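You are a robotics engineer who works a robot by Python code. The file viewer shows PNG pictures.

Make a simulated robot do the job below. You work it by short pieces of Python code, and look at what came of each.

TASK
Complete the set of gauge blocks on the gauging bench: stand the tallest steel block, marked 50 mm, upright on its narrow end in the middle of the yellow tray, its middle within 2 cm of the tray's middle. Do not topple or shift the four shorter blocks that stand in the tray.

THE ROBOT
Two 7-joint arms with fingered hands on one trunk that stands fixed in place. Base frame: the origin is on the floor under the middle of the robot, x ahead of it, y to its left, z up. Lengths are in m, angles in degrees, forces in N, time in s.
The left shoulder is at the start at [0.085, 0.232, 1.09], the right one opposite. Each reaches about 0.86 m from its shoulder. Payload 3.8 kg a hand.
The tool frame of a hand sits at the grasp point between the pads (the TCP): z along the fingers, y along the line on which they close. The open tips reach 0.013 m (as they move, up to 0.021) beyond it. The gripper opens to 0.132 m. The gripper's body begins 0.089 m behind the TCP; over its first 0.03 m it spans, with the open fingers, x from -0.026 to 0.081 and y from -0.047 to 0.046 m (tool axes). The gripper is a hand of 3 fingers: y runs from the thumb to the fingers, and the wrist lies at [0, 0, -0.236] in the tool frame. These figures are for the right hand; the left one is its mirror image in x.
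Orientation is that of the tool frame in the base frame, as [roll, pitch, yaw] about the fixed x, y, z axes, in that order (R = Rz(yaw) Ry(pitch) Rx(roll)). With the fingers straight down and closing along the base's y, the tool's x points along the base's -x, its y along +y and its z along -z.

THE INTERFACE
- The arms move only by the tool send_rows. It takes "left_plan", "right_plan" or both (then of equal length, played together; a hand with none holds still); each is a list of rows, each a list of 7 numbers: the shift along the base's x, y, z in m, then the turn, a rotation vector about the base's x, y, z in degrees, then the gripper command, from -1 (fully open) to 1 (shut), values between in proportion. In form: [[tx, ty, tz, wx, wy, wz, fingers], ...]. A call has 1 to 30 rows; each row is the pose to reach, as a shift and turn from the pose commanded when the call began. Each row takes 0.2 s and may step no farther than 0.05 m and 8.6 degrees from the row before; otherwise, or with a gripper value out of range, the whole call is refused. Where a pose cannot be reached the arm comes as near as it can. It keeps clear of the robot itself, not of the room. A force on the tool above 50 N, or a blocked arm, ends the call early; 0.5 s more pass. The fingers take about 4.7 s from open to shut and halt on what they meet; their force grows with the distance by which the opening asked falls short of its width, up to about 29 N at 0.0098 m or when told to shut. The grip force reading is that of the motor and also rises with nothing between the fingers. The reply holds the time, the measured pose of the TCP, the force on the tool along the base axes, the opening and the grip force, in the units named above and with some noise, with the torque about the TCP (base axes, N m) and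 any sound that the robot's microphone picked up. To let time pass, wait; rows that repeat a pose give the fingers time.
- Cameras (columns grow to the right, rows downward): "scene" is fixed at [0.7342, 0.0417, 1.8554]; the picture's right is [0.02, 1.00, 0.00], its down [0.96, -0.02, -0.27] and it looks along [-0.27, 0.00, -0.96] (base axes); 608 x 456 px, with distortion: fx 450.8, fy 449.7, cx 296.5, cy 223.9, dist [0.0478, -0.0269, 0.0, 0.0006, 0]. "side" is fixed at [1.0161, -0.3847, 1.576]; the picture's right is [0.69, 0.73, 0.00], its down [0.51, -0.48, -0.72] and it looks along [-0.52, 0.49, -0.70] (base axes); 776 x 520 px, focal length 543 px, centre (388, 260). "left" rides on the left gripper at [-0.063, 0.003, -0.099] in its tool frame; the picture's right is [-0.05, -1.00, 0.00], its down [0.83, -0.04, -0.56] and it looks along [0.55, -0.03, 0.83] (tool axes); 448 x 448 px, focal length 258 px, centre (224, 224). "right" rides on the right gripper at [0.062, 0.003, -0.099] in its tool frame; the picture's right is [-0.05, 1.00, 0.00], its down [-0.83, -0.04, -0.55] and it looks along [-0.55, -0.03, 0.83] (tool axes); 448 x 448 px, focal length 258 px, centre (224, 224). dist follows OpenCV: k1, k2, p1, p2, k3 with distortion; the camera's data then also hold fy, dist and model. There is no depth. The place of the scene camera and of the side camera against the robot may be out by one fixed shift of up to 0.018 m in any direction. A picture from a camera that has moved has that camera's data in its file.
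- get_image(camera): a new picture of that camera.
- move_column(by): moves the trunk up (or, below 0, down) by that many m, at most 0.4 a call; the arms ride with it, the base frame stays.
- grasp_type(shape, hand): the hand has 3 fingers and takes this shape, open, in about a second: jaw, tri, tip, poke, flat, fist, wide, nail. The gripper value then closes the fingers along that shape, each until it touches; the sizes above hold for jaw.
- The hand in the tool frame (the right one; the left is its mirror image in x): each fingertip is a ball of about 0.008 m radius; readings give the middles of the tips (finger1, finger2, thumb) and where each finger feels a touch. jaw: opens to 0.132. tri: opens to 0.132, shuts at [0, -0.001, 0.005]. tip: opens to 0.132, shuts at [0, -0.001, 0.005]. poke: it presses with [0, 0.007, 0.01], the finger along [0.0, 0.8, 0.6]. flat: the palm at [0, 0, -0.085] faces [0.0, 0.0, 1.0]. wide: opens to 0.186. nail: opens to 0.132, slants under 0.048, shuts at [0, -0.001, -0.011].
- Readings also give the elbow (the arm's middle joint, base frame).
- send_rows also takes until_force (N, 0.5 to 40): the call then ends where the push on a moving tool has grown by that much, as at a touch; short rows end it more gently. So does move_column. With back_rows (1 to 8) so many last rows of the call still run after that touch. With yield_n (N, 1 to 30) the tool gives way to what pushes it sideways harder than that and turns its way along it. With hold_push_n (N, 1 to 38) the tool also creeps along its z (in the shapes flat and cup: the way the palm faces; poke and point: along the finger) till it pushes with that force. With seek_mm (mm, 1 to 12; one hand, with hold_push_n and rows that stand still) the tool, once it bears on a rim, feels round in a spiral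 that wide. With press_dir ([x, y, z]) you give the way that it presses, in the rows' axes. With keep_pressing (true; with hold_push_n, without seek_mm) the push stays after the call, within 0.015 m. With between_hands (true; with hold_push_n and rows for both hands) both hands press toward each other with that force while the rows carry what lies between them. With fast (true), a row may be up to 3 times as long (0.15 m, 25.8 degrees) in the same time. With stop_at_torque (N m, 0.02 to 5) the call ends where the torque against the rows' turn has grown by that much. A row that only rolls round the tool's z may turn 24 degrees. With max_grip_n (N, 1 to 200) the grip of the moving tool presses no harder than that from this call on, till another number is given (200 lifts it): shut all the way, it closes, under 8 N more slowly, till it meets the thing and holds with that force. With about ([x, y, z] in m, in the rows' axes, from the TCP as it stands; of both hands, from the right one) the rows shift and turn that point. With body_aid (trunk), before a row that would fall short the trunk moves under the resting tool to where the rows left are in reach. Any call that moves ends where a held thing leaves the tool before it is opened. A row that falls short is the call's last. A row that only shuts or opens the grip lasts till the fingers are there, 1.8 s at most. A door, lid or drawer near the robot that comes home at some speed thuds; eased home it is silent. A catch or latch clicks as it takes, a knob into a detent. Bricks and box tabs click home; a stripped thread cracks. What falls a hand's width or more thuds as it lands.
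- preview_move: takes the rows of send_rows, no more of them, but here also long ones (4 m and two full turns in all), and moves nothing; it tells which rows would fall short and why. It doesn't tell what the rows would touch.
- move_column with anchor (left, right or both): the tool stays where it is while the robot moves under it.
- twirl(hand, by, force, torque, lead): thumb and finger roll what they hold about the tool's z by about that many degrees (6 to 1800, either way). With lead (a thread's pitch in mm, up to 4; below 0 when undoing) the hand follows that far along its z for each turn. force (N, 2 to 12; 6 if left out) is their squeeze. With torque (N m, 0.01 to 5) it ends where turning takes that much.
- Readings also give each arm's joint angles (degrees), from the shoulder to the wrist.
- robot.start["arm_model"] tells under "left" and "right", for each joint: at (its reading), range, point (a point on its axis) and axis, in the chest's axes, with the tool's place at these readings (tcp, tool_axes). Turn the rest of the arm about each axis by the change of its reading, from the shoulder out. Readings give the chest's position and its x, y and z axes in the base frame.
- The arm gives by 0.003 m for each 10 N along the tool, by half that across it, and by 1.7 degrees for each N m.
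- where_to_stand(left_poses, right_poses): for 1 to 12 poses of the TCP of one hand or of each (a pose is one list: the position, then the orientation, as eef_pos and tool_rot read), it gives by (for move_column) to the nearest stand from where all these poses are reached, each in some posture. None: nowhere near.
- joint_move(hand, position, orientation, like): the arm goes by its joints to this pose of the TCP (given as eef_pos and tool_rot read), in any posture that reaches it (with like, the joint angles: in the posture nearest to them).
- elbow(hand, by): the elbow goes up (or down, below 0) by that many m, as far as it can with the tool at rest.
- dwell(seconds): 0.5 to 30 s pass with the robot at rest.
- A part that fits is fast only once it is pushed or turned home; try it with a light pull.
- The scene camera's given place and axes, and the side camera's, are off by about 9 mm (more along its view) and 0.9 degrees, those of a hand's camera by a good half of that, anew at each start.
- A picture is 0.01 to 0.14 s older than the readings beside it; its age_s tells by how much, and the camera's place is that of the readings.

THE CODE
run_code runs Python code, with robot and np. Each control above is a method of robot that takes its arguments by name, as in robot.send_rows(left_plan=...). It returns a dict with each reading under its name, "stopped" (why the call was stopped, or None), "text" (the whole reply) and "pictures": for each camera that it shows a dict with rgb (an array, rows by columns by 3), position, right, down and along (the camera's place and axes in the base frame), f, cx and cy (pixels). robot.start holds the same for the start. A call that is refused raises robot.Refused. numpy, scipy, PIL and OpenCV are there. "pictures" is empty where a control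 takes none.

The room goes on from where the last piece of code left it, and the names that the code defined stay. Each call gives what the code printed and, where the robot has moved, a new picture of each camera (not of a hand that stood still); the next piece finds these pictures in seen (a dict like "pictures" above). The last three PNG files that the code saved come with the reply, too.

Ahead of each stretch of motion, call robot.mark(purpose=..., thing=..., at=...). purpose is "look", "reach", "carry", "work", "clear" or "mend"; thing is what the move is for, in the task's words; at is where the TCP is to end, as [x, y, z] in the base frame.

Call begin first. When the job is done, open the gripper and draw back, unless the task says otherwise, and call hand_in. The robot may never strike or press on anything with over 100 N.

Request:
begin()

```text
The code runs in /workdir/runs/start0.
t: 0.0
left_eef_pos: [0.3707, 0.2369, 1.1548]
left_tool_rot: [-179.8, 0.0, -179.9]
left_wrist_force: [0.4, 0.5, 0.7]
left_torque: [-0.03, 0.0, 0.0]
left_finger_gap: 0.132
left_grip_force: 0.1
left_shape: jaw
left_fingertips: [[-0.0117, 0.0743, 0.0046], [0.0125, 0.0744, 0.005], [-0.0002, -0.0752, 0.0049]]
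left_joint angles: [149.0, 84.5, -72.9, 107.4, -49.4, 115.2, -23.8]
left_elbow: [0.2458, 0.4656, 1.2478]
right_eef_pos: [0.5285, -0.1471, 1.0733]
right_tool_rot: [180.0, 0.1, 180.0]
right_wrist_force: [0.1, -0.3, 0.0]
right_torque: [0.02, -0.01, -0.01]
right_finger_gap: 0.1319
right_grip_force: 0.1
right_shape: jaw
right_fingertips: [[0.0119, 0.0743, 0.005], [-0.0122, 0.0739, 0.0047], [-0.0006, -0.075, 0.0037]]
right_joint angles: [124.9, 56.9, -57.9, 83.3, -76.9, 115.2, 149.7]
right_elbow: [0.3689, -0.3632, 1.1754]
trunk travel left (down, up): [-0.372, 0.109]
chest position: [0.0412, -0.0002, 1.0722]
chest axes: [[0.8906, 0.0, -0.4547], [0.0, 1.0, 0.0], [0.4547, 0.0, 0.8906]]
at 0 s; pictures: scene, right, left, side
```

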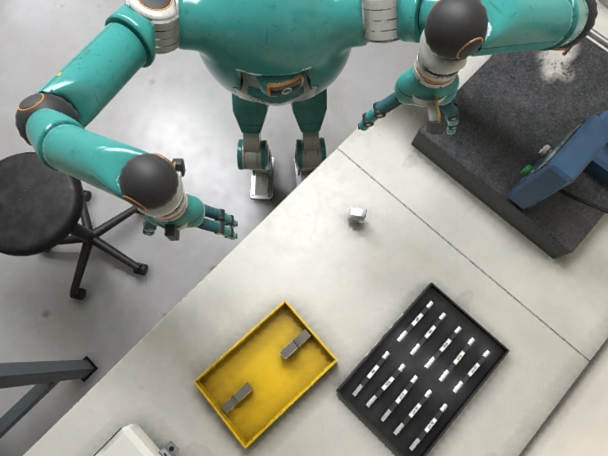

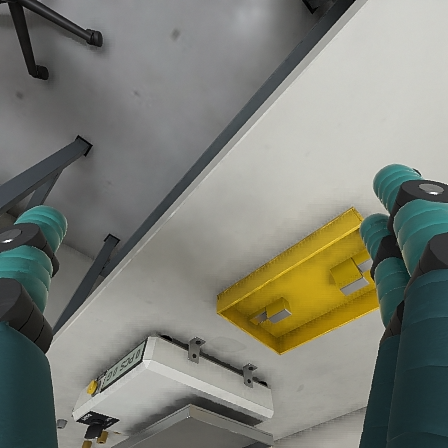

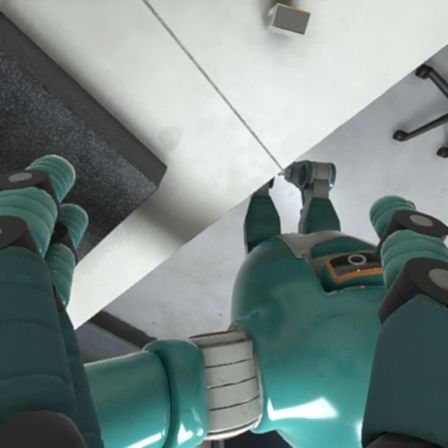

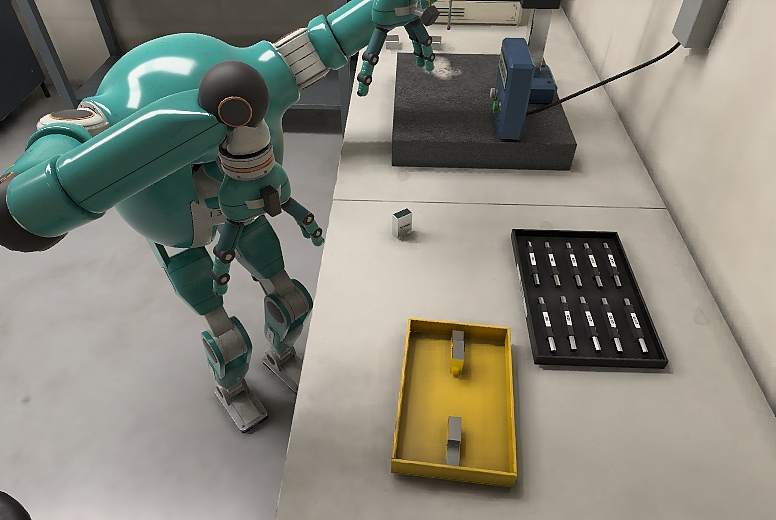

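```python
from PIL import Image
import cv2
P=robot.start['pictures']
for k,v in P.items(): print(k,{a:(b if a!='rgb' else b.shape) for a,b in v.items()})
def crop(p,box,s,name):
    im=Image.fromarray(p['rgb']).crop(box); im=im.resize((im.width*s,im.height*s),Image.BICUBIC); im.save(name)
crop(P['scene'],(332,190,382,240),16,'a.png')
crop(P['side'],(377,198,427,248),16,'b.png')
crop(P['left'],(255,0,325,50),12,'c.png')
print(robot.start['arm_model'])
```

```text
scene {'position': array([0.7342, 0.0417, 1.8554]), 'right': array([0.0174, 0.9998, 0.    ]), 'down': array([ 0.9634, -0.0167, -0.2676]), 'along': array([-0.2675,  0.0046, -0.9635]), 'f': 450.8, 'cx': 296.5, 'cy': 223.9, 'fy': 449.7, 'dist': array([ 0.0478, -0.0269,  0.    ,  0.0006,  0.    ]), 'model': 'radial', 'age_s': 0.108, 'rgb': (456, 608, 3)}
right {'position': array([ 0.4663, -0.1455,  1.1729]), 'right': array([ 5.280e-02,  9.986e-01, -4.000e-04]), 'down': array([ 0.8291, -0.0437,  0.5574]), 'along': array([ 0.5566, -0.0297, -0.8303]), 'f': 257.8, 'cx': 224.0, 'cy': 224.0, 'age_s': 0.105, 'rgb': (448, 448, 3)}
left {'position': array([0.4335, 0.2404, 1.2542]), 'right': array([ 0.0534, -0.9986,  0.0011]), 'down': array([-0.8308, -0.0438,  0.555 ]), 'along': array([-0.5541, -0.0305, -0.8319]), 'f': 257.8, 'cx': 224.0, 'cy': 224.0, 'age_s': 0.119, 'rgb': (448, 448, 3)}
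side {'position': array([ 1.0161, -0.3847,  1.576 ]), 'right': array([0.6866, 0.727 , 0.    ]), 'down': array([ 0.5056, -0.4775, -0.7186]), 'along': array([-0.5224,  0.4934, -0.6954]), 'f': 543.1, 'cx': 388.0, 'cy': 260.0, 'age_s': 0.095, 'rgb': (520, 776, 3)}
{'left': {'at': [149.0, 84.5, -72.87, 107.43, -49.37, 115.16, -23.84], 'range': [[-66.0, 170.0], [-23.0, 147.0], [-147.0, 147.0], [2.0, 144.0], [-164.0, 164.0], [-115.0, 115.0], [-172.0, 172.0]], 'point': [[0.02, 0.1739, 0.0], [0.0305, 0.2317, 0.0362], [0.0497, 0.3075, 0.0931], [0.1005, 0.466, 0.2484], [0.1206, 0.4039, 0.3238], [0.1475, 0.2367, 0.4344], [0.1725, 0.2366, 0.3854]], 'axis': [[0.0, -0.9553, -0.2955], [-0.8571, -0.1522, 0.4921], [-0.1987, -0.7837, -0.5885], [0.9591, -0.0319, -0.2813], [-0.1329, 0.8266, -0.5469], [0.8143, 0.4056, 0.4152], [-0.4549, 0.0017, 0.8905]], 'slides': [False, False, False, False, False, False, False], 'tcp': [0.255, 0.2363, 0.2239], 'tool_axes': [[-0.8905, -0.0015, -0.4549], [-0.0006, 1.0, -0.0022], [0.4549, -0.0017, -0.8905]]}, 'right': {'at': [124.94, 56.88, -57.89, 83.3, -76.86, 115.16, 149.75], 'range': [[-66.0, 170.0], [-23.0, 147.0], [-147.0, 147.0], [2.0, 144.0], [-164.0, 164.0], [-115.0, 115.0], [-172.0, 172.0]], 'point': [[0.02, -0.1739, 0.0], [0.0367, -0.2334, 0.0306], [0.0977, -0.2799, 0.0896], [0.2442, -0.3632, 0.2426], [0.2824, -0.3058, 0.3147], [0.3252, -0.1477, 0.4335], [0.3504, -0.1477, 0.3846]], 'axis': [[0.0, -0.9553, 0.2955], [0.5727, -0.2422, -0.7831], [0.6308, -0.4799, 0.6098], [-0.7634, -0.243, 0.5984], [0.2116, 0.7813, 0.5873], [-0.7678, 0.5047, -0.3947], [0.4574, 0.0003, -0.8893]], 'slides': [False, False, False, False, False, False, False], 'tcp': [0.4333, -0.1477, 0.2233], 'tool_axes': [[-0.8893, 0.001, -0.4574], [0.0008, 1.0, 0.0008], [0.4574, 0.0003, -0.8893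]]}}
at 0 s; pictures: a.png, b.png, c.png
```

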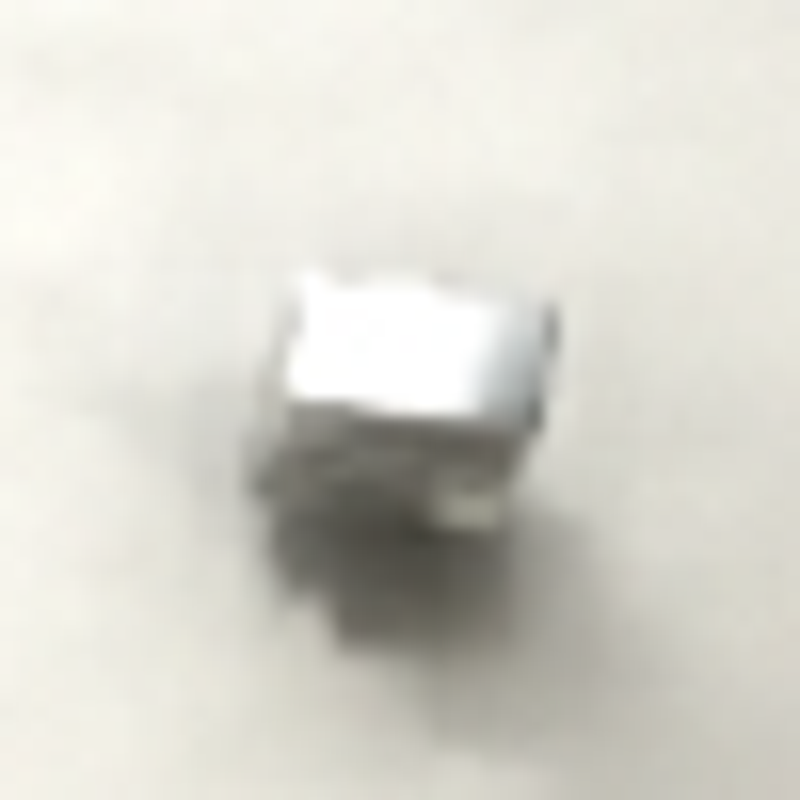

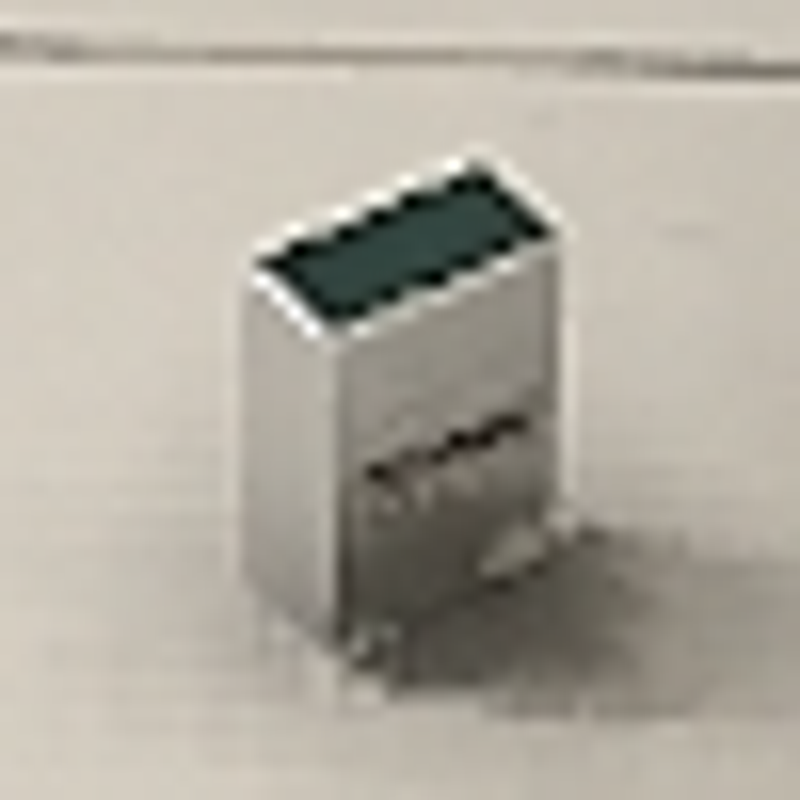

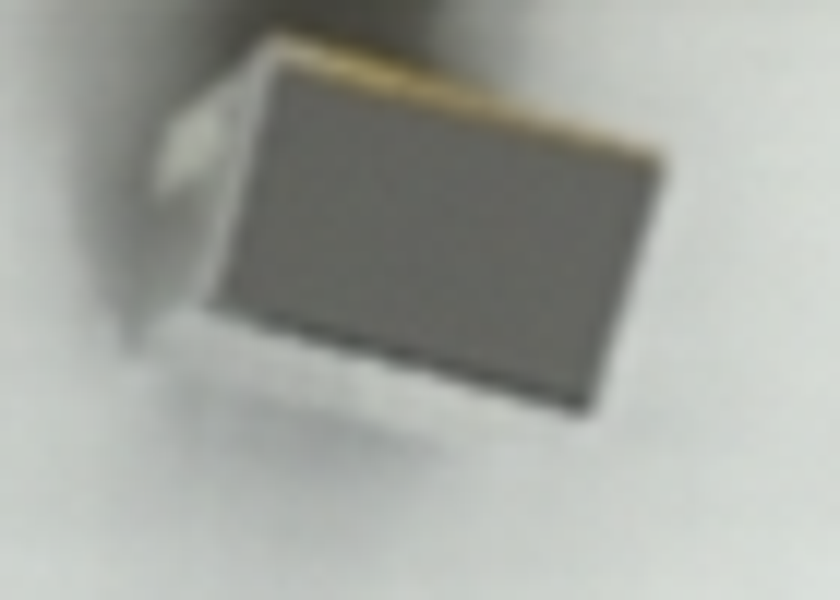

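```python
crop(P['scene'],(185,290,350,455),6,'a.png')
crop(P['side'],(375,310,535,495),6,'b.png')
crop(P['right'],(205,195,395,365),5,'c.png')
```

```text
at 0 s; pictures: a.png, b.png, c.png
```

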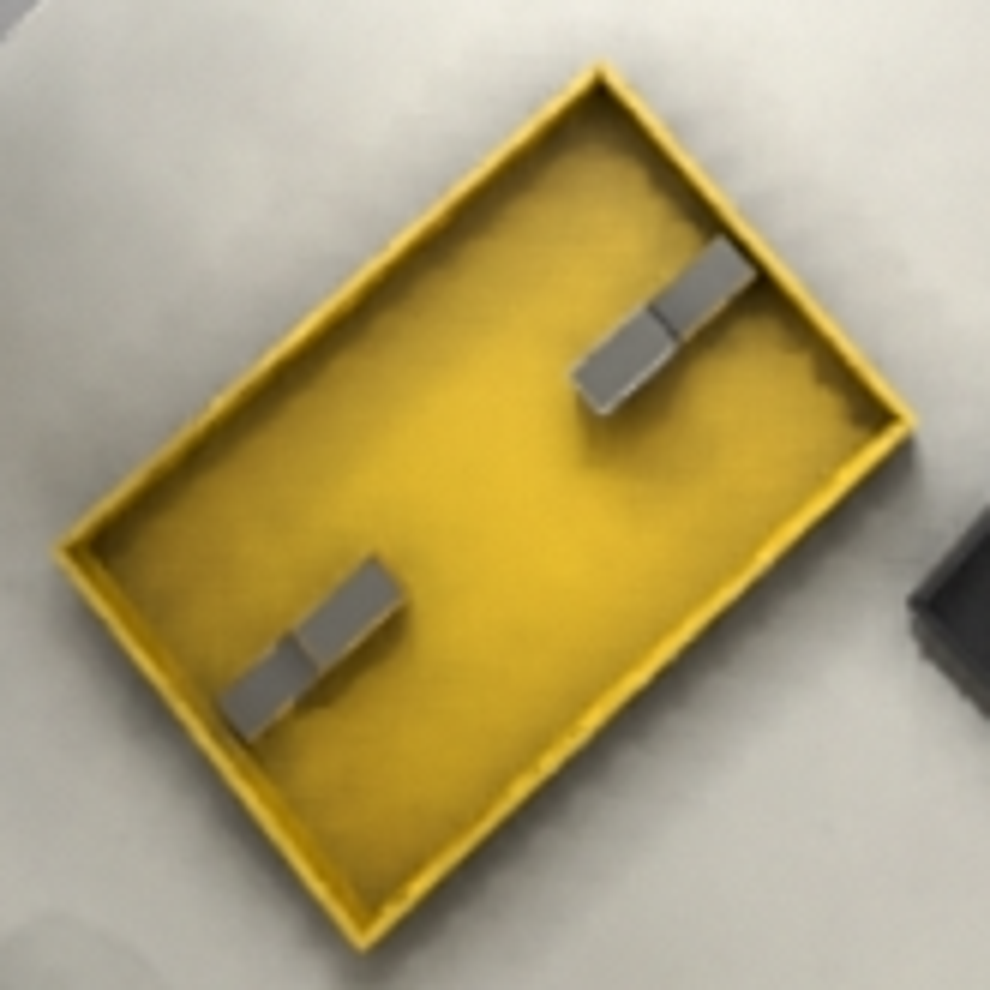

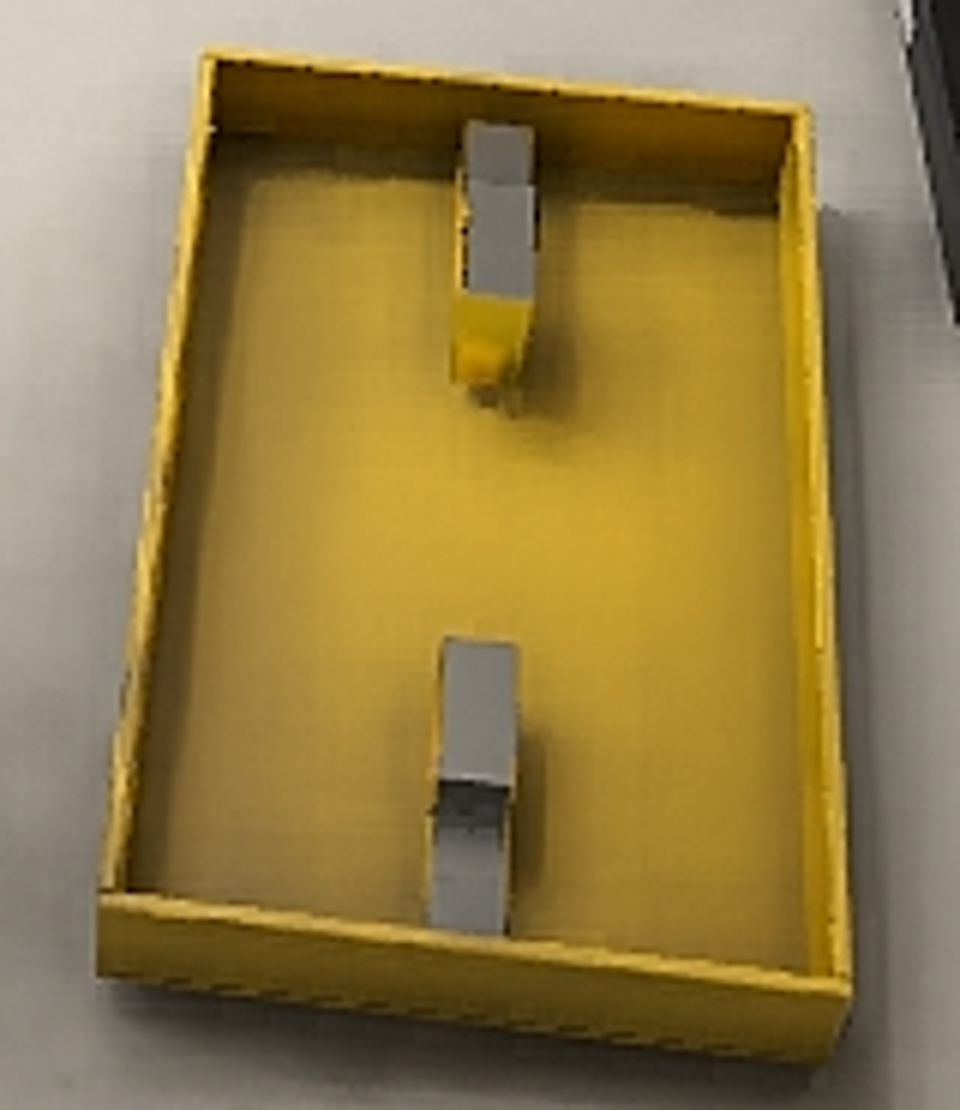

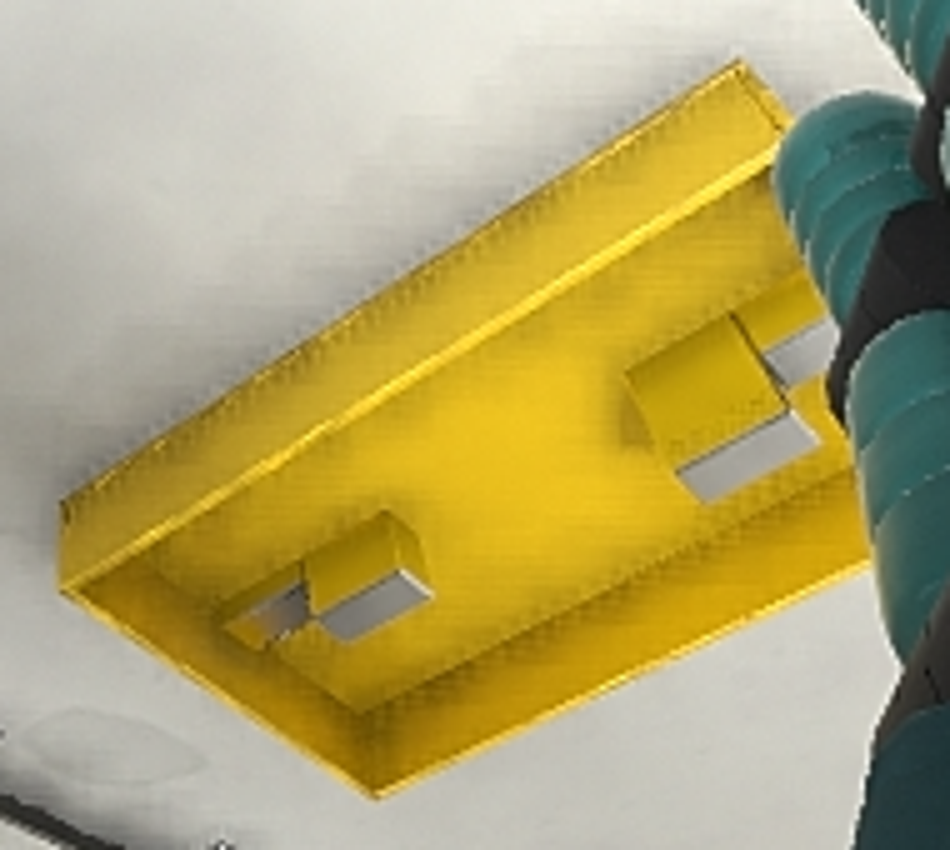

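```python
from scipy.spatial.transform import Rotation as Rot
from scipy.optimize import least_squares
def proj(p,X,d=None):
    R=np.array([p['right'],p['down'],p['along']]); pos=np.array(p['position'])
    if d is not None:
        pos=pos+d[:3]; R=R@Rot.from_rotvec(d[3:]).as_matrix().T
    c=R@(np.array(X)-pos); x,y=c[0]/c[2],c[1]/c[2]
    if 'dist' in p:
        k1,k2,p1,p2,k3=p['dist']; r2=x*x+y*y; g=1+k1*r2+k2*r2*r2+k3*r2**3
        x,y=x*g+2*p1*x*y+p2*(r2+2*x*x), y*g+p1*(r2+2*y*y)+2*p2*x*y
    return np.array([p['cx']+p['f']*x,p['cy']+p.get('fy',p['f'])*y])
def tri(obs,D=None):
    r=least_squares(lambda X:np.concatenate([proj(C[k],X,None if D is None else D.get(k))-np.array(u) for k,u in obs.items()]),[0.6,0,0.85])
    return r.x,r.fun
C=dict(P)
def cv(o,s): return lambda x,y:(o[0]+x/s,o[1]+y/s)
sc=cv((185,290),6); sd=cv((375,310),6); rt=cv((205,195),5)
sb=cv((332,190),16); db=cv((377,198),16); lb=cv((255,0),12)
pts={
'T1':{'scene':sc(601,62),'side':sd(203,48)},
'T2':{'scene':sc(917,420),'side':sd(810,103)},
'T3':{'scene':sc(362,953),'side':sd(851,994),'right':rt(375,800)},
'T4':{'scene':sc(53,548),'side':sd(101,900),'right':rt(59,592)},
'A1':{'scene':sc(571,378),'side':sd(468,294),'right':rt(676,473)},
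'A2':{'scene':sc(603,416),'side':sd(533,298),'right':rt(706,505)},
'A3':{'scene':sc(647,309),'side':sd(470,184),'right':rt(790,410)},
'A4':{'scene':sc(679,345),'side':sd(532,187),'right':rt(820,442)},
'B1':{'scene':sc(376,555),'side':sd(444,638),'right':rt(402,569)},
'B2':{'scene':sc(408,598),'side':sd(517,642),'right':rt(433,595)},
'B3':{'scene':sc(294,632),'side':sd(440,780),'right':rt(318,617)},
'B4':{'scene':sc(323,670),'side':sd(513,786),'right':rt(346,643)},
'G1':{'scene':sb(300,268),'side':db(247,262),'left':lb(592,416)},
'G2':{'scene':sb(560,302),'side':db(480,155),'left':lb(205,307)},
'G3':{'scene':sb(538,432),'side':db(562,232),'left':lb(275,40)},
'G4':{'scene':sb(284,394),'side':db(333,338),'left':lb(668,155)},
}
for n,o in pts.items():
    X,f=tri(o); print(n,X.round(4),f.round(1))
cams=['scene','side','right','left']
def BA(pts,cams,sig):
    names=list(pts)
    x0=np.concatenate([np.zeros(6*len(cams))]+[tri(pts[n])[0] for n in names])
    def fun(x):
        D={k:x[6*i:6*i+6] for i,k in enumerate(cams)}; X=x[6*len(cams):].reshape(-1,3)
        r=[]
        for k in cams:
            r+=list(D[k][:3]/sig[k][0])+list(D[k][3:]/np.radians(sig[k][1]))
        for n,Xi in zip(names,X):
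            for k,u in pts[n].items(): r+=list((proj(C[k],Xi,D[k])-u)/0.5)
        return np.array(r)
    r=least_squares(fun,x0)
    x=r.x
    return {k:x[6*i:6*i+6] for i,k in enumerate(cams)},dict(zip(names,x[6*len(cams):].reshape(-1,3))),r
sig={'scene':(0.007,0.6),'side':(0.007,0.6),'right':(0.003,0.35),'left':(0.003,0.35)}
D,X,r=BA(pts,cams,sig)
for k in D: print(k,D[k][:3].round(4),np.degrees(D[k][3:]).round(2))
for n in X: print(n,X[n].round(4))
print(r.cost,np.abs(r.fun).max())
```

```text
T1 [0.6362 0.0197 0.9122] [-0.1 -0.1  0.1  0. ]
T2 [0.7561 0.124  0.9086] [-0.  -0.1  0.1  0. ]
T3 [ 0.911  -0.0661  0.9237] [-4.9  0.4  1.3 -0.7  2.7 -2. ]
T4 [ 0.7912 -0.1671  0.926 ] [-4.6  0.8 -0.8  0.1  4.3 -0.9]
A1 [0.7439 0.002  0.9291] [-3.8  1.7  0.3 -0.1  2.3 -1.4]
A2 [0.7558 0.0121 0.9302] [-3.9  1.7  0.5 -0.2  2.2 -1.5]
A3 [0.7222 0.0275 0.9282] [-3.6  1.6  0.5  0.1  2.1 -1.3]
A4 [0.7338 0.0378 0.9291] [-3.6  1.5  0.7 -0.   2.  -1.4]
B1 [ 0.797  -0.0641  0.9161] [-4.6  1.2  0.4 -0.2  3.1 -1.5]
B2 [ 0.8095 -0.0534  0.9168] [-4.6  0.8  0.5  0.1  3.3 -1.4]
B3 [ 0.8193 -0.0896  0.916 ] [-4.3  0.9  0.7 -0.5  2.5 -1.5]
B4 [ 0.8312 -0.0798  0.9172] [-4.3  1.2  0.5 -0.5  2.8 -1.6]
G1 [0.4512 0.161  0.9373] [-0.6  3.6  0.3 -1.4  0.1  1.1]
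G2 [0.4566 0.1943 0.9383] [-0.9  3.5  0.5 -1.5  0.   1.1]
G3 [0.4735 0.1912 0.938 ] [-0.5  3.1  0.7 -1.3  0.2  1. ]
G4 [0.4682 0.1586 0.9373] [-0.3  3.4  0.4 -1.3  0.2  1.1]
scene [-0.0005 -0.0016 -0.0001] [-0.41 -0.16 -0.63]
side [ 0.0023 -0.0027  0.0086] [ 0.02 -0.11  0.31]
right [ 0.002   0.0036 -0.0025] [0.22 0.14 0.02]
left [-0.0023 -0.0028  0.0009] [-0.23  0.17 -0.09]
T1 [0.6395 0.0129 0.9238]
T2 [0.7592 0.1144 0.9239]
T3 [ 0.9112 -0.0671  0.9245]
T4 [ 0.7906 -0.1677  0.9256]
A1 [0.7424 0.0012 0.9312]
A2 [0.7545 0.0113 0.9323]
A3 [0.7207 0.0265 0.9309]
A4 [0.7322 0.0367 0.9317]
B1 [ 0.7962 -0.0648  0.9172]
B2 [ 0.8088 -0.0542  0.9179]
B3 [ 0.8187 -0.0903  0.9166]
B4 [ 0.8308 -0.0806  0.9179]
G1 [0.4486 0.1572 0.9392]
G2 [0.454  0.1905 0.9401]
G3 [0.4708 0.1874 0.9395]
G4 [0.4655 0.1548 0.9389]
12.30529395197266 1.3153568755046194
at 0 s; pictures: none, as the robot has not moved
```

```python
def onz(k,u,z,D_=None):
    r=least_squares(lambda q:proj(C[k],[q[0],q[1],z],(D_ or D).get(k))-np.array(u),[0.6,0]); return r.x
# height of block from the side view's bottom corner
for n,u in [('G4',db(338,660)),('G1',db(250,585)),('G3',db(562,535))]:
    r=least_squares(lambda z:proj(C['side'],[X[n][0],X[n][1],z[0]],D['side'])-np.array(u),[0.9]); print(n,r.x,r.fun)
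for n,k,u in [('T4','side',sd(98,975)),('T3','side',sd(830,1065)),('T4','right',rt(61,505)),('T1','right',rt(741,59)),('A1','right',rt(625,374)),('A3','right',rt(731,314)),('B1','right',rt(386,510))]:
    r=least_squares(lambda z:proj(C[k],[X[n][0],X[n][1],z[0]],D[k])-np.array(u),[0.9]); print(n,k,r.x,r.fun)
R0=Rot.from_euler('xyz',[180,0,180],degrees=True)
def ori(psi,tilt=0): return Rot.from_euler('z',psi,degrees=True)*R0*Rot.from_euler('y',tilt,degrees=True)
def eul(R): return list(R.as_euler('xyz',degrees=True))
for hand in ['left','right']:
  for a,b in [(-99,-50),(81,130)]:
    for t in [0,-20,20]:
        ps=[[0.46,0.172,0.925]+eul(ori(a,t)),[0.46,0.172,1.0]+eul(ori(a,t)),[0.775,-0.027,1.0]+eul(ori(b,t)),[0.775,-0.027,0.928]+eul(ori(b,t))]
        r=robot.where_to_stand(**{hand+'_poses':ps})
        print(hand,a,t,ori(b,t).as_matrix()[:,2].round(2),r['text'])
```

```text
G4 [0.88904201] [-0.85003703 -0.01530131]
G1 [0.8885803] [-0.50385033 -0.00456074]
G3 [0.89293358] [-0.75902421 -0.0316562 ]
T4 side [0.89042572] [-0.24965119 -0.00306204]
T3 side [0.89088001] [-0.70434946 -0.26638634]
T4 right [0.89264584] [0.6247526  0.01315051]
T1 right [0.88860607] [-0.35602984  0.29803045]
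A1 right [0.89296832] [ 0.3103735  -0.15304074]
A3 right [0.89334025] [-0.13224649  0.08226342]
B1 right [0.89458517] [ 0.5371827  -0.13109956]
left -99 0 [ 0.  0. -1.] by: None
left -99 -20 [ 0.22 -0.26 -0.94] by: None
left -99 20 [-0.22  0.26 -0.94] by: None
left 81 0 [-0. -0. -1.] by: None
left 81 -20 [-0.22  0.26 -0.94] by: None
left 81 20 [ 0.22 -0.26 -0.94] by: None
right -99 0 [ 0.  0. -1.] by: None
right -99 -20 [ 0.22 -0.26 -0.94] by: None
right -99 20 [-0.22  0.26 -0.94] by: None
right 81 0 [-0. -0. -1.] by: None
right 81 -20 [-0.22  0.26 -0.94] by: None
right 81 20 [ 0.22 -0.26 -0.94] by: None
at 0 s; pictures: scene, side
```

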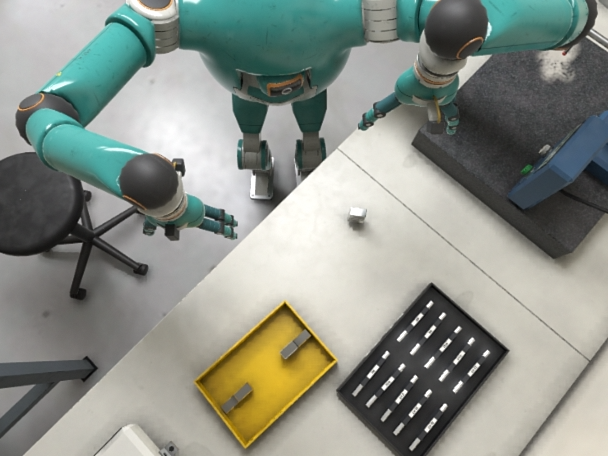

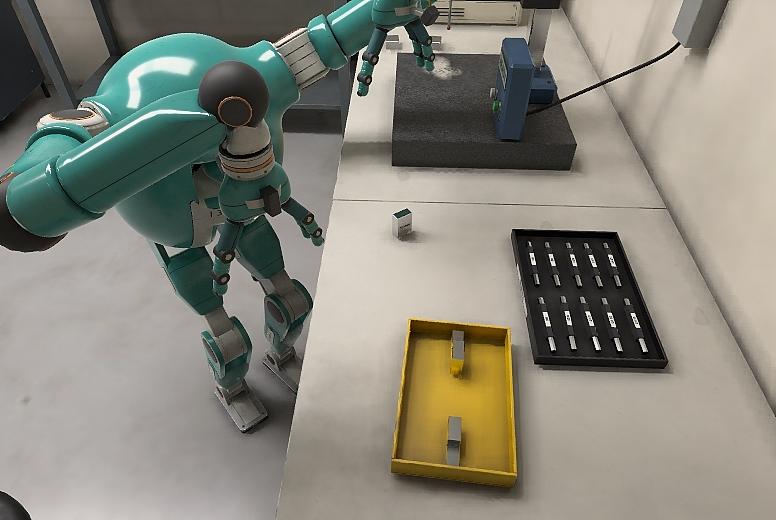

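```python
import time
t0=time.time()
def wts(hand,ps):
    return robot.where_to_stand(**{hand+'_poses':[list(map(float,p)) for p in ps]})['by']
for hand in ['left','right']:
    for x in [0.6,0.65,0.68,0.71,0.74]:
        print(hand,x,wts(hand,[[x,-0.027,0.93]+eul(ori(0))]))
for hand in ['left','right']:
  for b in [-50,-70,-90,-110]:
    print(hand,b,[(t,wts(hand,[[0.775,-0.027,0.93]+eul(ori(b,-t))]),wts(hand,[[0.775,-0.027,0.93]+eul(ori(b+180,t))])) for t in [20,30,40,50,60]])
print(time.time()-t0)
```

```text
left 0.6 0.0
left 0.65 None
left 0.68 None
left 0.71 None
left 0.74 None
right 0.6 0.0
right 0.65 None
right 0.68 None
right 0.71 None
right 0.74 None
left -50 [(20, None, None), (30, None, None), (40, None, None), (50, -0.1, -0.1), (60, -0.1, -0.1)]
left -70 [(20, None, None), (30, None, None), (40, None, None), (50, None, None), (60, None, None)]
left -90 [(20, None, None), (30, None, None), (40, None, None), (50, None, None), (60, None, None)]
left -110 [(20, None, None), (30, None, None), (40, None, None), (50, None, None), (60, None, None)]
right -50 [(20, None, None), (30, None, None), (40, None, None), (50, None, None), (60, None, None)]
right -70 [(20, None, None), (30, None, None), (40, None, None), (50, None, None), (60, None, None)]
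right -90 [(20, None, None), (30, None, None), (40, None, None), (50, None, None), (60, None, None)]
right -110 [(20, None, None), (30, None, None), (40, None, None), (50, None, None), (60, None, None)]
7.100461959838867
at 0 s; pictures: scene, side
```

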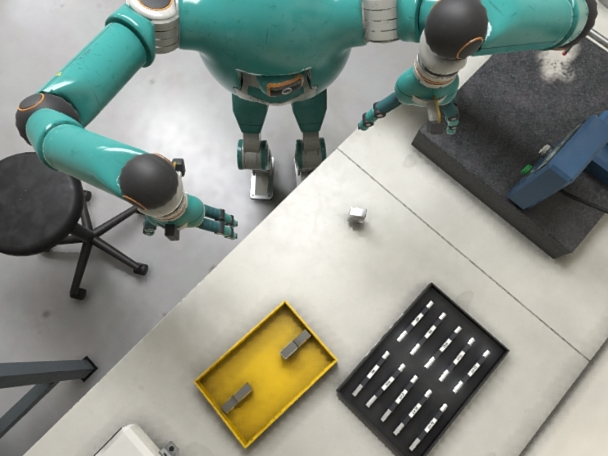

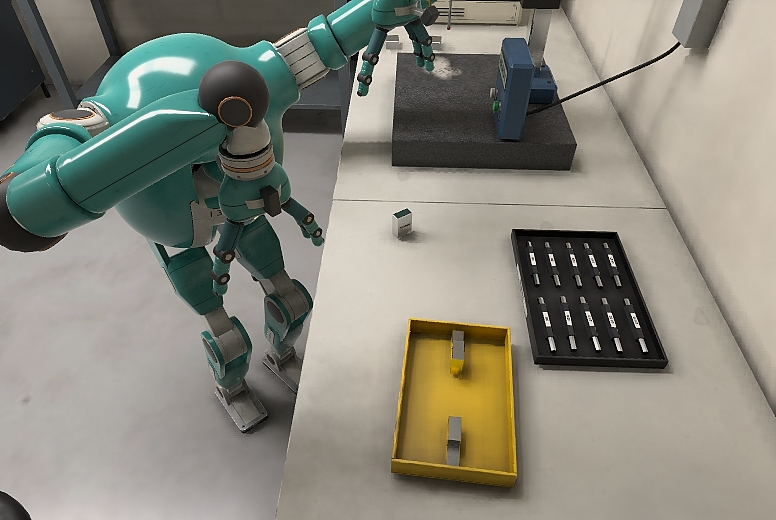

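```python
for hand,hs in [('left',[-50,-40,-30,-20]),('right',[0,17,30,40])]:
  for b in hs:
    print(hand,b,[(t,wts(hand,[[0.775,-0.027,0.925]+eul(ori(b,-t)),[0.775,-0.027,0.99]+eul(ori(b,-t))])) for t in [35,40,45,50,55,60,65]])
crop(P['scene'],(400,0,608,270),4,'a.png')
crop(P['side'],(370,0,620,190),4,'b.png')
```

```text
left -50 [(35, None), (40, None), (45, None), (50, -0.1), (55, -0.1), (60, -0.1), (65, -0.1)]
left -40 [(35, None), (40, None), (45, -0.1), (50, -0.1), (55, -0.1), (60, -0.1), (65, -0.1)]
left -30 [(35, None), (40, None), (45, 0.0), (50, -0.1), (55, -0.1), (60, -0.1), (65, -0.1)]
left -20 [(35, None), (40, 0.0), (45, 0.0), (50, -0.1), (55, -0.1), (60, -0.1), (65, -0.1)]
right 0 [(35, None), (40, 0.0), (45, 0.0), (50, 0.0), (55, -0.1), (60, -0.1), (65, -0.1)]
right 17 [(35, 0.0), (40, 0.0), (45, 0.0), (50, 0.0), (55, -0.1), (60, -0.1), (65, -0.1)]
right 30 [(35, None), (40, 0.0), (45, 0.0), (50, 0.0), (55, -0.1), (60, -0.1), (65, -0.1)]
right 40 [(35, None), (40, 0.0), (45, 0.0), (50, -0.1), (55, -0.1), (60, -0.1), (65, -0.1)]
at 0 s; pictures: scene, side, a.png, b.png
```

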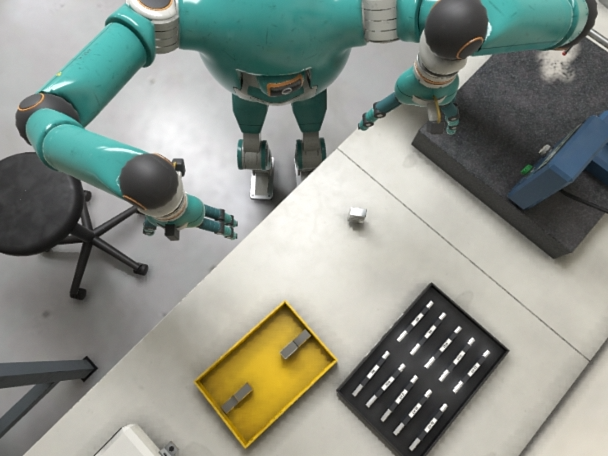

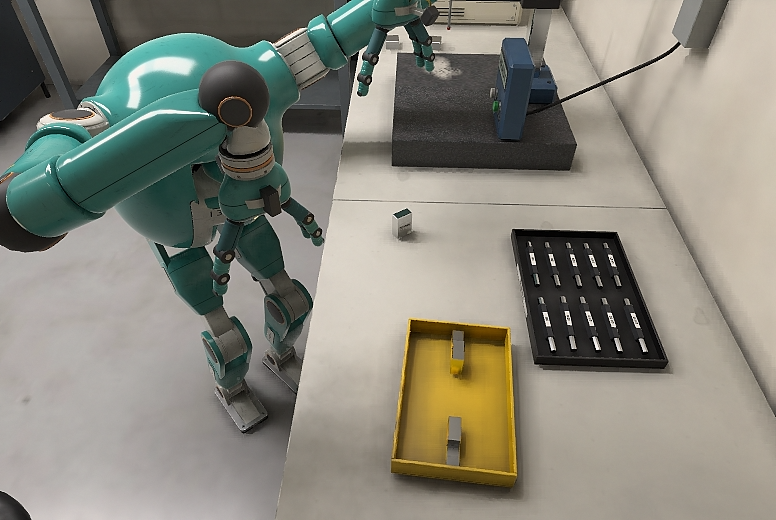

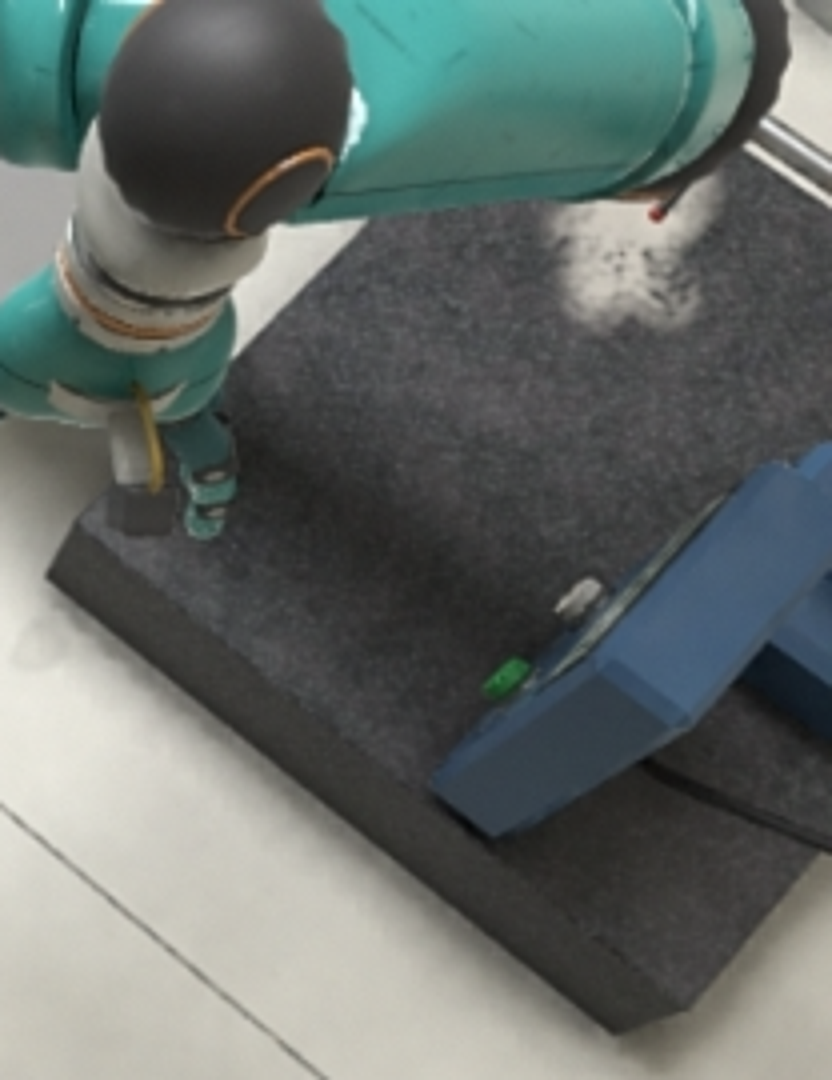

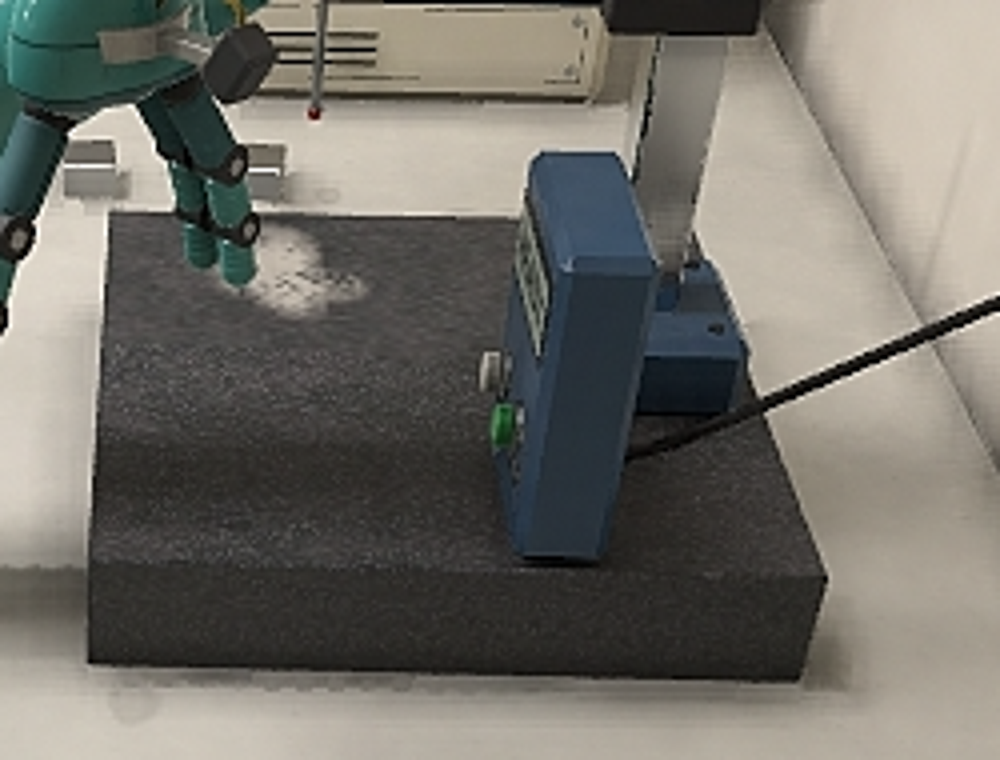

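```python
print('probe',tri({'scene':(400+657/4,213/4),'side':(370+314/4,113/4)},D))
G=np.array([X[n] for n in ['G1','G2','G3','G4']]); gc=G.mean(0)
dl=(G[1]-G[0])+(G[2]-G[3]); ds=(G[3]-G[0])+(G[2]-G[1])
print(gc,np.degrees(np.arctan2(dl[1],dl[0])),np.degrees(np.arctan2(ds[1],ds[0])),np.linalg.norm(dl)/2,np.linalg.norm(ds)/2)
T=np.array([X[n] for n in ['T1','T2','T3','T4']]); tc=T.mean(0); print(tc)
cur_p=np.array(robot.start['right_eef_pos']); cur_R=Rot.from_euler('xyz',robot.start['right_tool_rot'],degrees=True)
def row(p,R,g,p0=None,R0_=None):
    p0=cur_p if p0 is None else p0; R0_=cur_R if R0_ is None else R0_
    return [float(v) for v in list(np.array(p)-p0)+list((R*R0_.inv()).as_rotvec(degrees=True))+[g]]
for t,h in [(40,40),(43,40),(46,40),(43,30)]:
    Rg=ori(80,-t); Rp=ori(h,-t); zg=Rg.as_matrix()[:,2]; zp=Rp.as_matrix()[:,2]
    pg=np.array([gc[0],gc[1],0.922])-0.007*zg; pp=np.array([tc[0],tc[1],0.925])-0.007*zp
    up=np.array([0,0,0.07])
    rows=[row(pg-0.07*zg,Rg,0),row(pg,Rg,0),row(pg+up,Rg,0),row(pp+up,Rp,0),row(pp,Rp,0),row(pp+[0.008,0,-0.005],Rp,0),row(pp+[0.016,0,-0.005],Rp,0)]
    r=robot.preview_move(right_plan=rows); print(t,h,r['text'])
```

```text
probe (array([0.21601647, 0.54689489, 1.11438313]), array([ 0.01529159,  0.01894454, -0.02853182, -0.00604769]))
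[0.45972335 0.17248223 0.93942331] 80.74825812279435 -9.278567536784784 0.03335512799876525 0.017106865256573792
[ 0.77513506 -0.02687714  0.9244096 ]
40 40 every row is in reach
right fingertips at the last pose, as now bent (base frame): [[0.736, 0.023, 0.914], [0.75, 0.034, 0.929], [0.839, -0.086, 0.922]]
43 40 every row is in reach
right fingertips at the last pose, as now bent (base frame): [[0.737, 0.023, 0.913], [0.75, 0.034, 0.93], [0.839, -0.086, 0.922]]
46 40 every row is in reach
right fingertips at the last pose, as now bent (base frame): [[0.737, 0.023, 0.913], [0.75, 0.034, 0.93], [0.838, -0.086, 0.922]]
43 30 every row is in reach
right fingertips at the last pose, as now bent (base frame): [[0.746, 0.032, 0.913], [0.761, 0.04, 0.93], [0.828, -0.093, 0.922]]
at 0 s; pictures: scene, side
```

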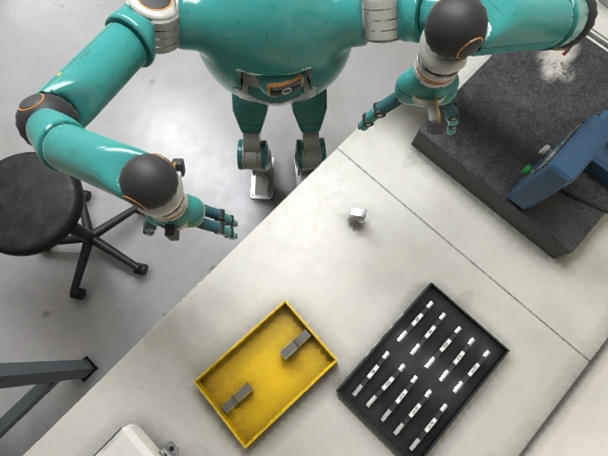

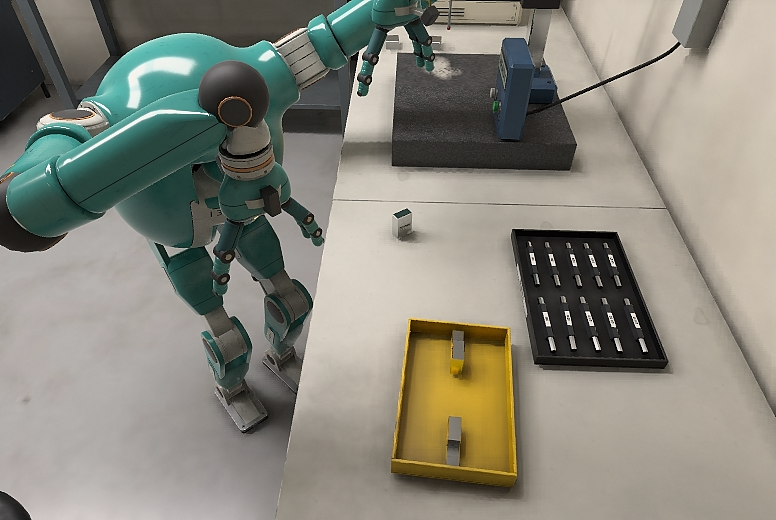

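```python
from scipy.spatial.transform import Slerp
gv=lambda w:1-2*w/0.132
TILT=43
Rg=ori(80.7,-TILT); zg=Rg.as_matrix()[:,2]
pg=np.array([gc[0],gc[1],0.922])-0.007*zg
cur_g=-1.0
def ease(N):
    s=np.arange(1,N+1)/N; return s*s*(3-2*s)
def line(p,R,g,N):
    sl=Slerp([0,1],Rot.concatenate([cur_R,R]))
    return [row(cur_p+(np.array(p)-cur_p)*s,sl(min(s,1)),cur_g+(g-cur_g)*(i+1)/N) for i,s in enumerate(ease(N))]
pre=pg-0.065*zg
rows=line(pre,Rg,gv(0.052),17)
print(robot.preview_move(right_plan=rows)['text'])
robot.mark(purpose='reach',thing='50 mm steel gauge block',at=[float(v) for v in pg])
r=robot.send_rows(right_plan=rows); print(r['text'])
cur_p,cur_R,cur_g=pre,Rg,gv(0.052); r1=r
print(pre,eul(Rg))
```

```text
every row is in reach
right fingertips at the last pose, as now bent (base frame): [[0.379, 0.13, 0.963], [0.382, 0.147, 0.979], [0.527, 0.114, 0.972]]
t: 3.9
left_eef_pos: [0.3706, 0.2369, 1.1549]
left_tool_rot: [-179.8, 0.0, -179.9]
left_wrist_force: [-0.7, -0.2, 0.2]
left_torque: [0.01, 0.0, 0.0]
left_finger_gap: 0.132
left_grip_force: 0.0
left_shape: jaw
left_fingertips: [[-0.0117, 0.0743, 0.0046], [0.0125, 0.0744, 0.005], [-0.0002, -0.0752, 0.0049]]
left_joint angles: [149.2, 84.4, -72.8, 107.3, -49.3, 115.3, -23.8]
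left_elbow: [0.2436, 0.4655, 1.2443]
right_eef_pos: [0.4525, 0.1231, 0.9743]
right_tool_rot: [179.6, 43.0, -99.6]
right_wrist_force: [-0.2, -0.3, -0.1]
right_torque: [-0.01, 0.0, -0.02]
right_finger_gap: 0.0509
right_grip_force: 0.0
right_shape: jaw
right_fingertips: [[0.0121, 0.0336, 0.0054], [-0.0122, 0.0328, 0.0046], [-0.0003, -0.0337, 0.0039]]
right_joint angles: [110.9, 46.2, -61.2, 111.4, -91.9, 58.3, 101.2]
right_elbow: [0.3985, -0.328, 1.089]
right joints allow a turn about the tool's z of: [70.0, -270.0]
trunk travel left (down, up): [-0.372, 0.109]
chest position: [0.0425, 0.0001, 1.0692]
chest axes: [[0.8899, 0.0, -0.4561], [0.0, 1.0, 0.0], [0.4561, 0.0, 0.8899]]
[0.45178797 0.12402378 0.97465747] [np.float64(179.99999999999997), np.float64(43.0), np.float64(-99.30000000000001)]
at 4 s; pictures: scene, right, side
```

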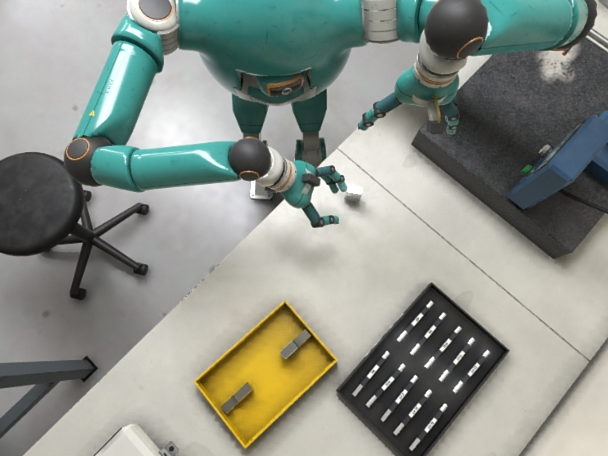

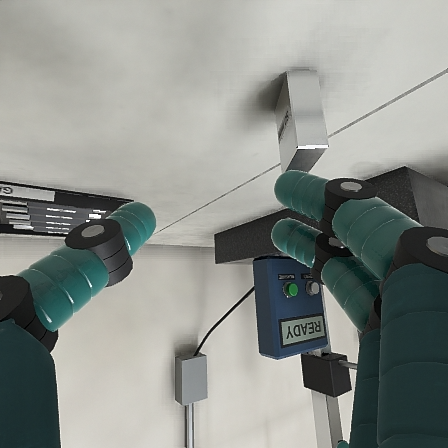

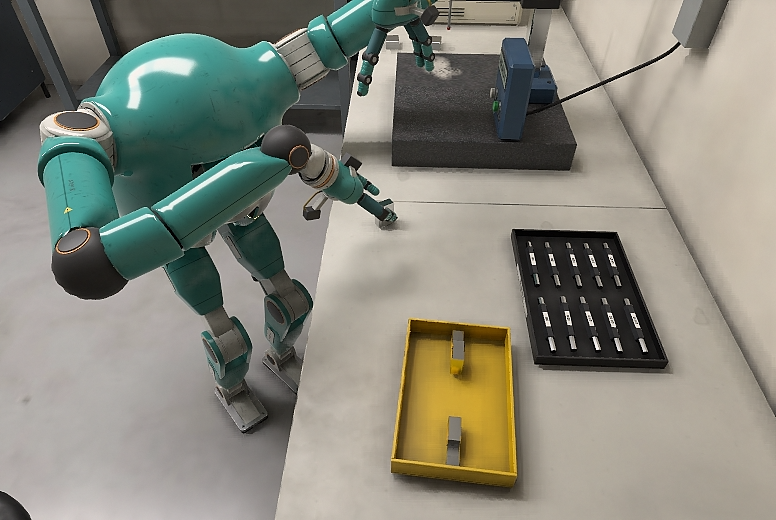

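```python
S1=dict(seen)
N1={k:robot.get_image(camera=k)['pictures'][k] for k in ['scene','side','right','left']}
for k in ['scene','side','right']: print(k,np.abs(cv2.GaussianBlur(N1[k]['rgb'].astype(float)-S1[k]['rgb'],(5,5),1)).max())
crop(N1['right'],(255,55,345,185),8,'a.png')
Image.fromarray(N1['left']['rgb']).resize((896,896),Image.BICUBIC).save('b.png')
crop(N1['scene'],(328,168,378,218),16,'c.png')
```

```text
scene 113.00292168246607
side 159.7521007887783
right 137.59713986301185
at 4 s; pictures: a.png, b.png, c.png
```

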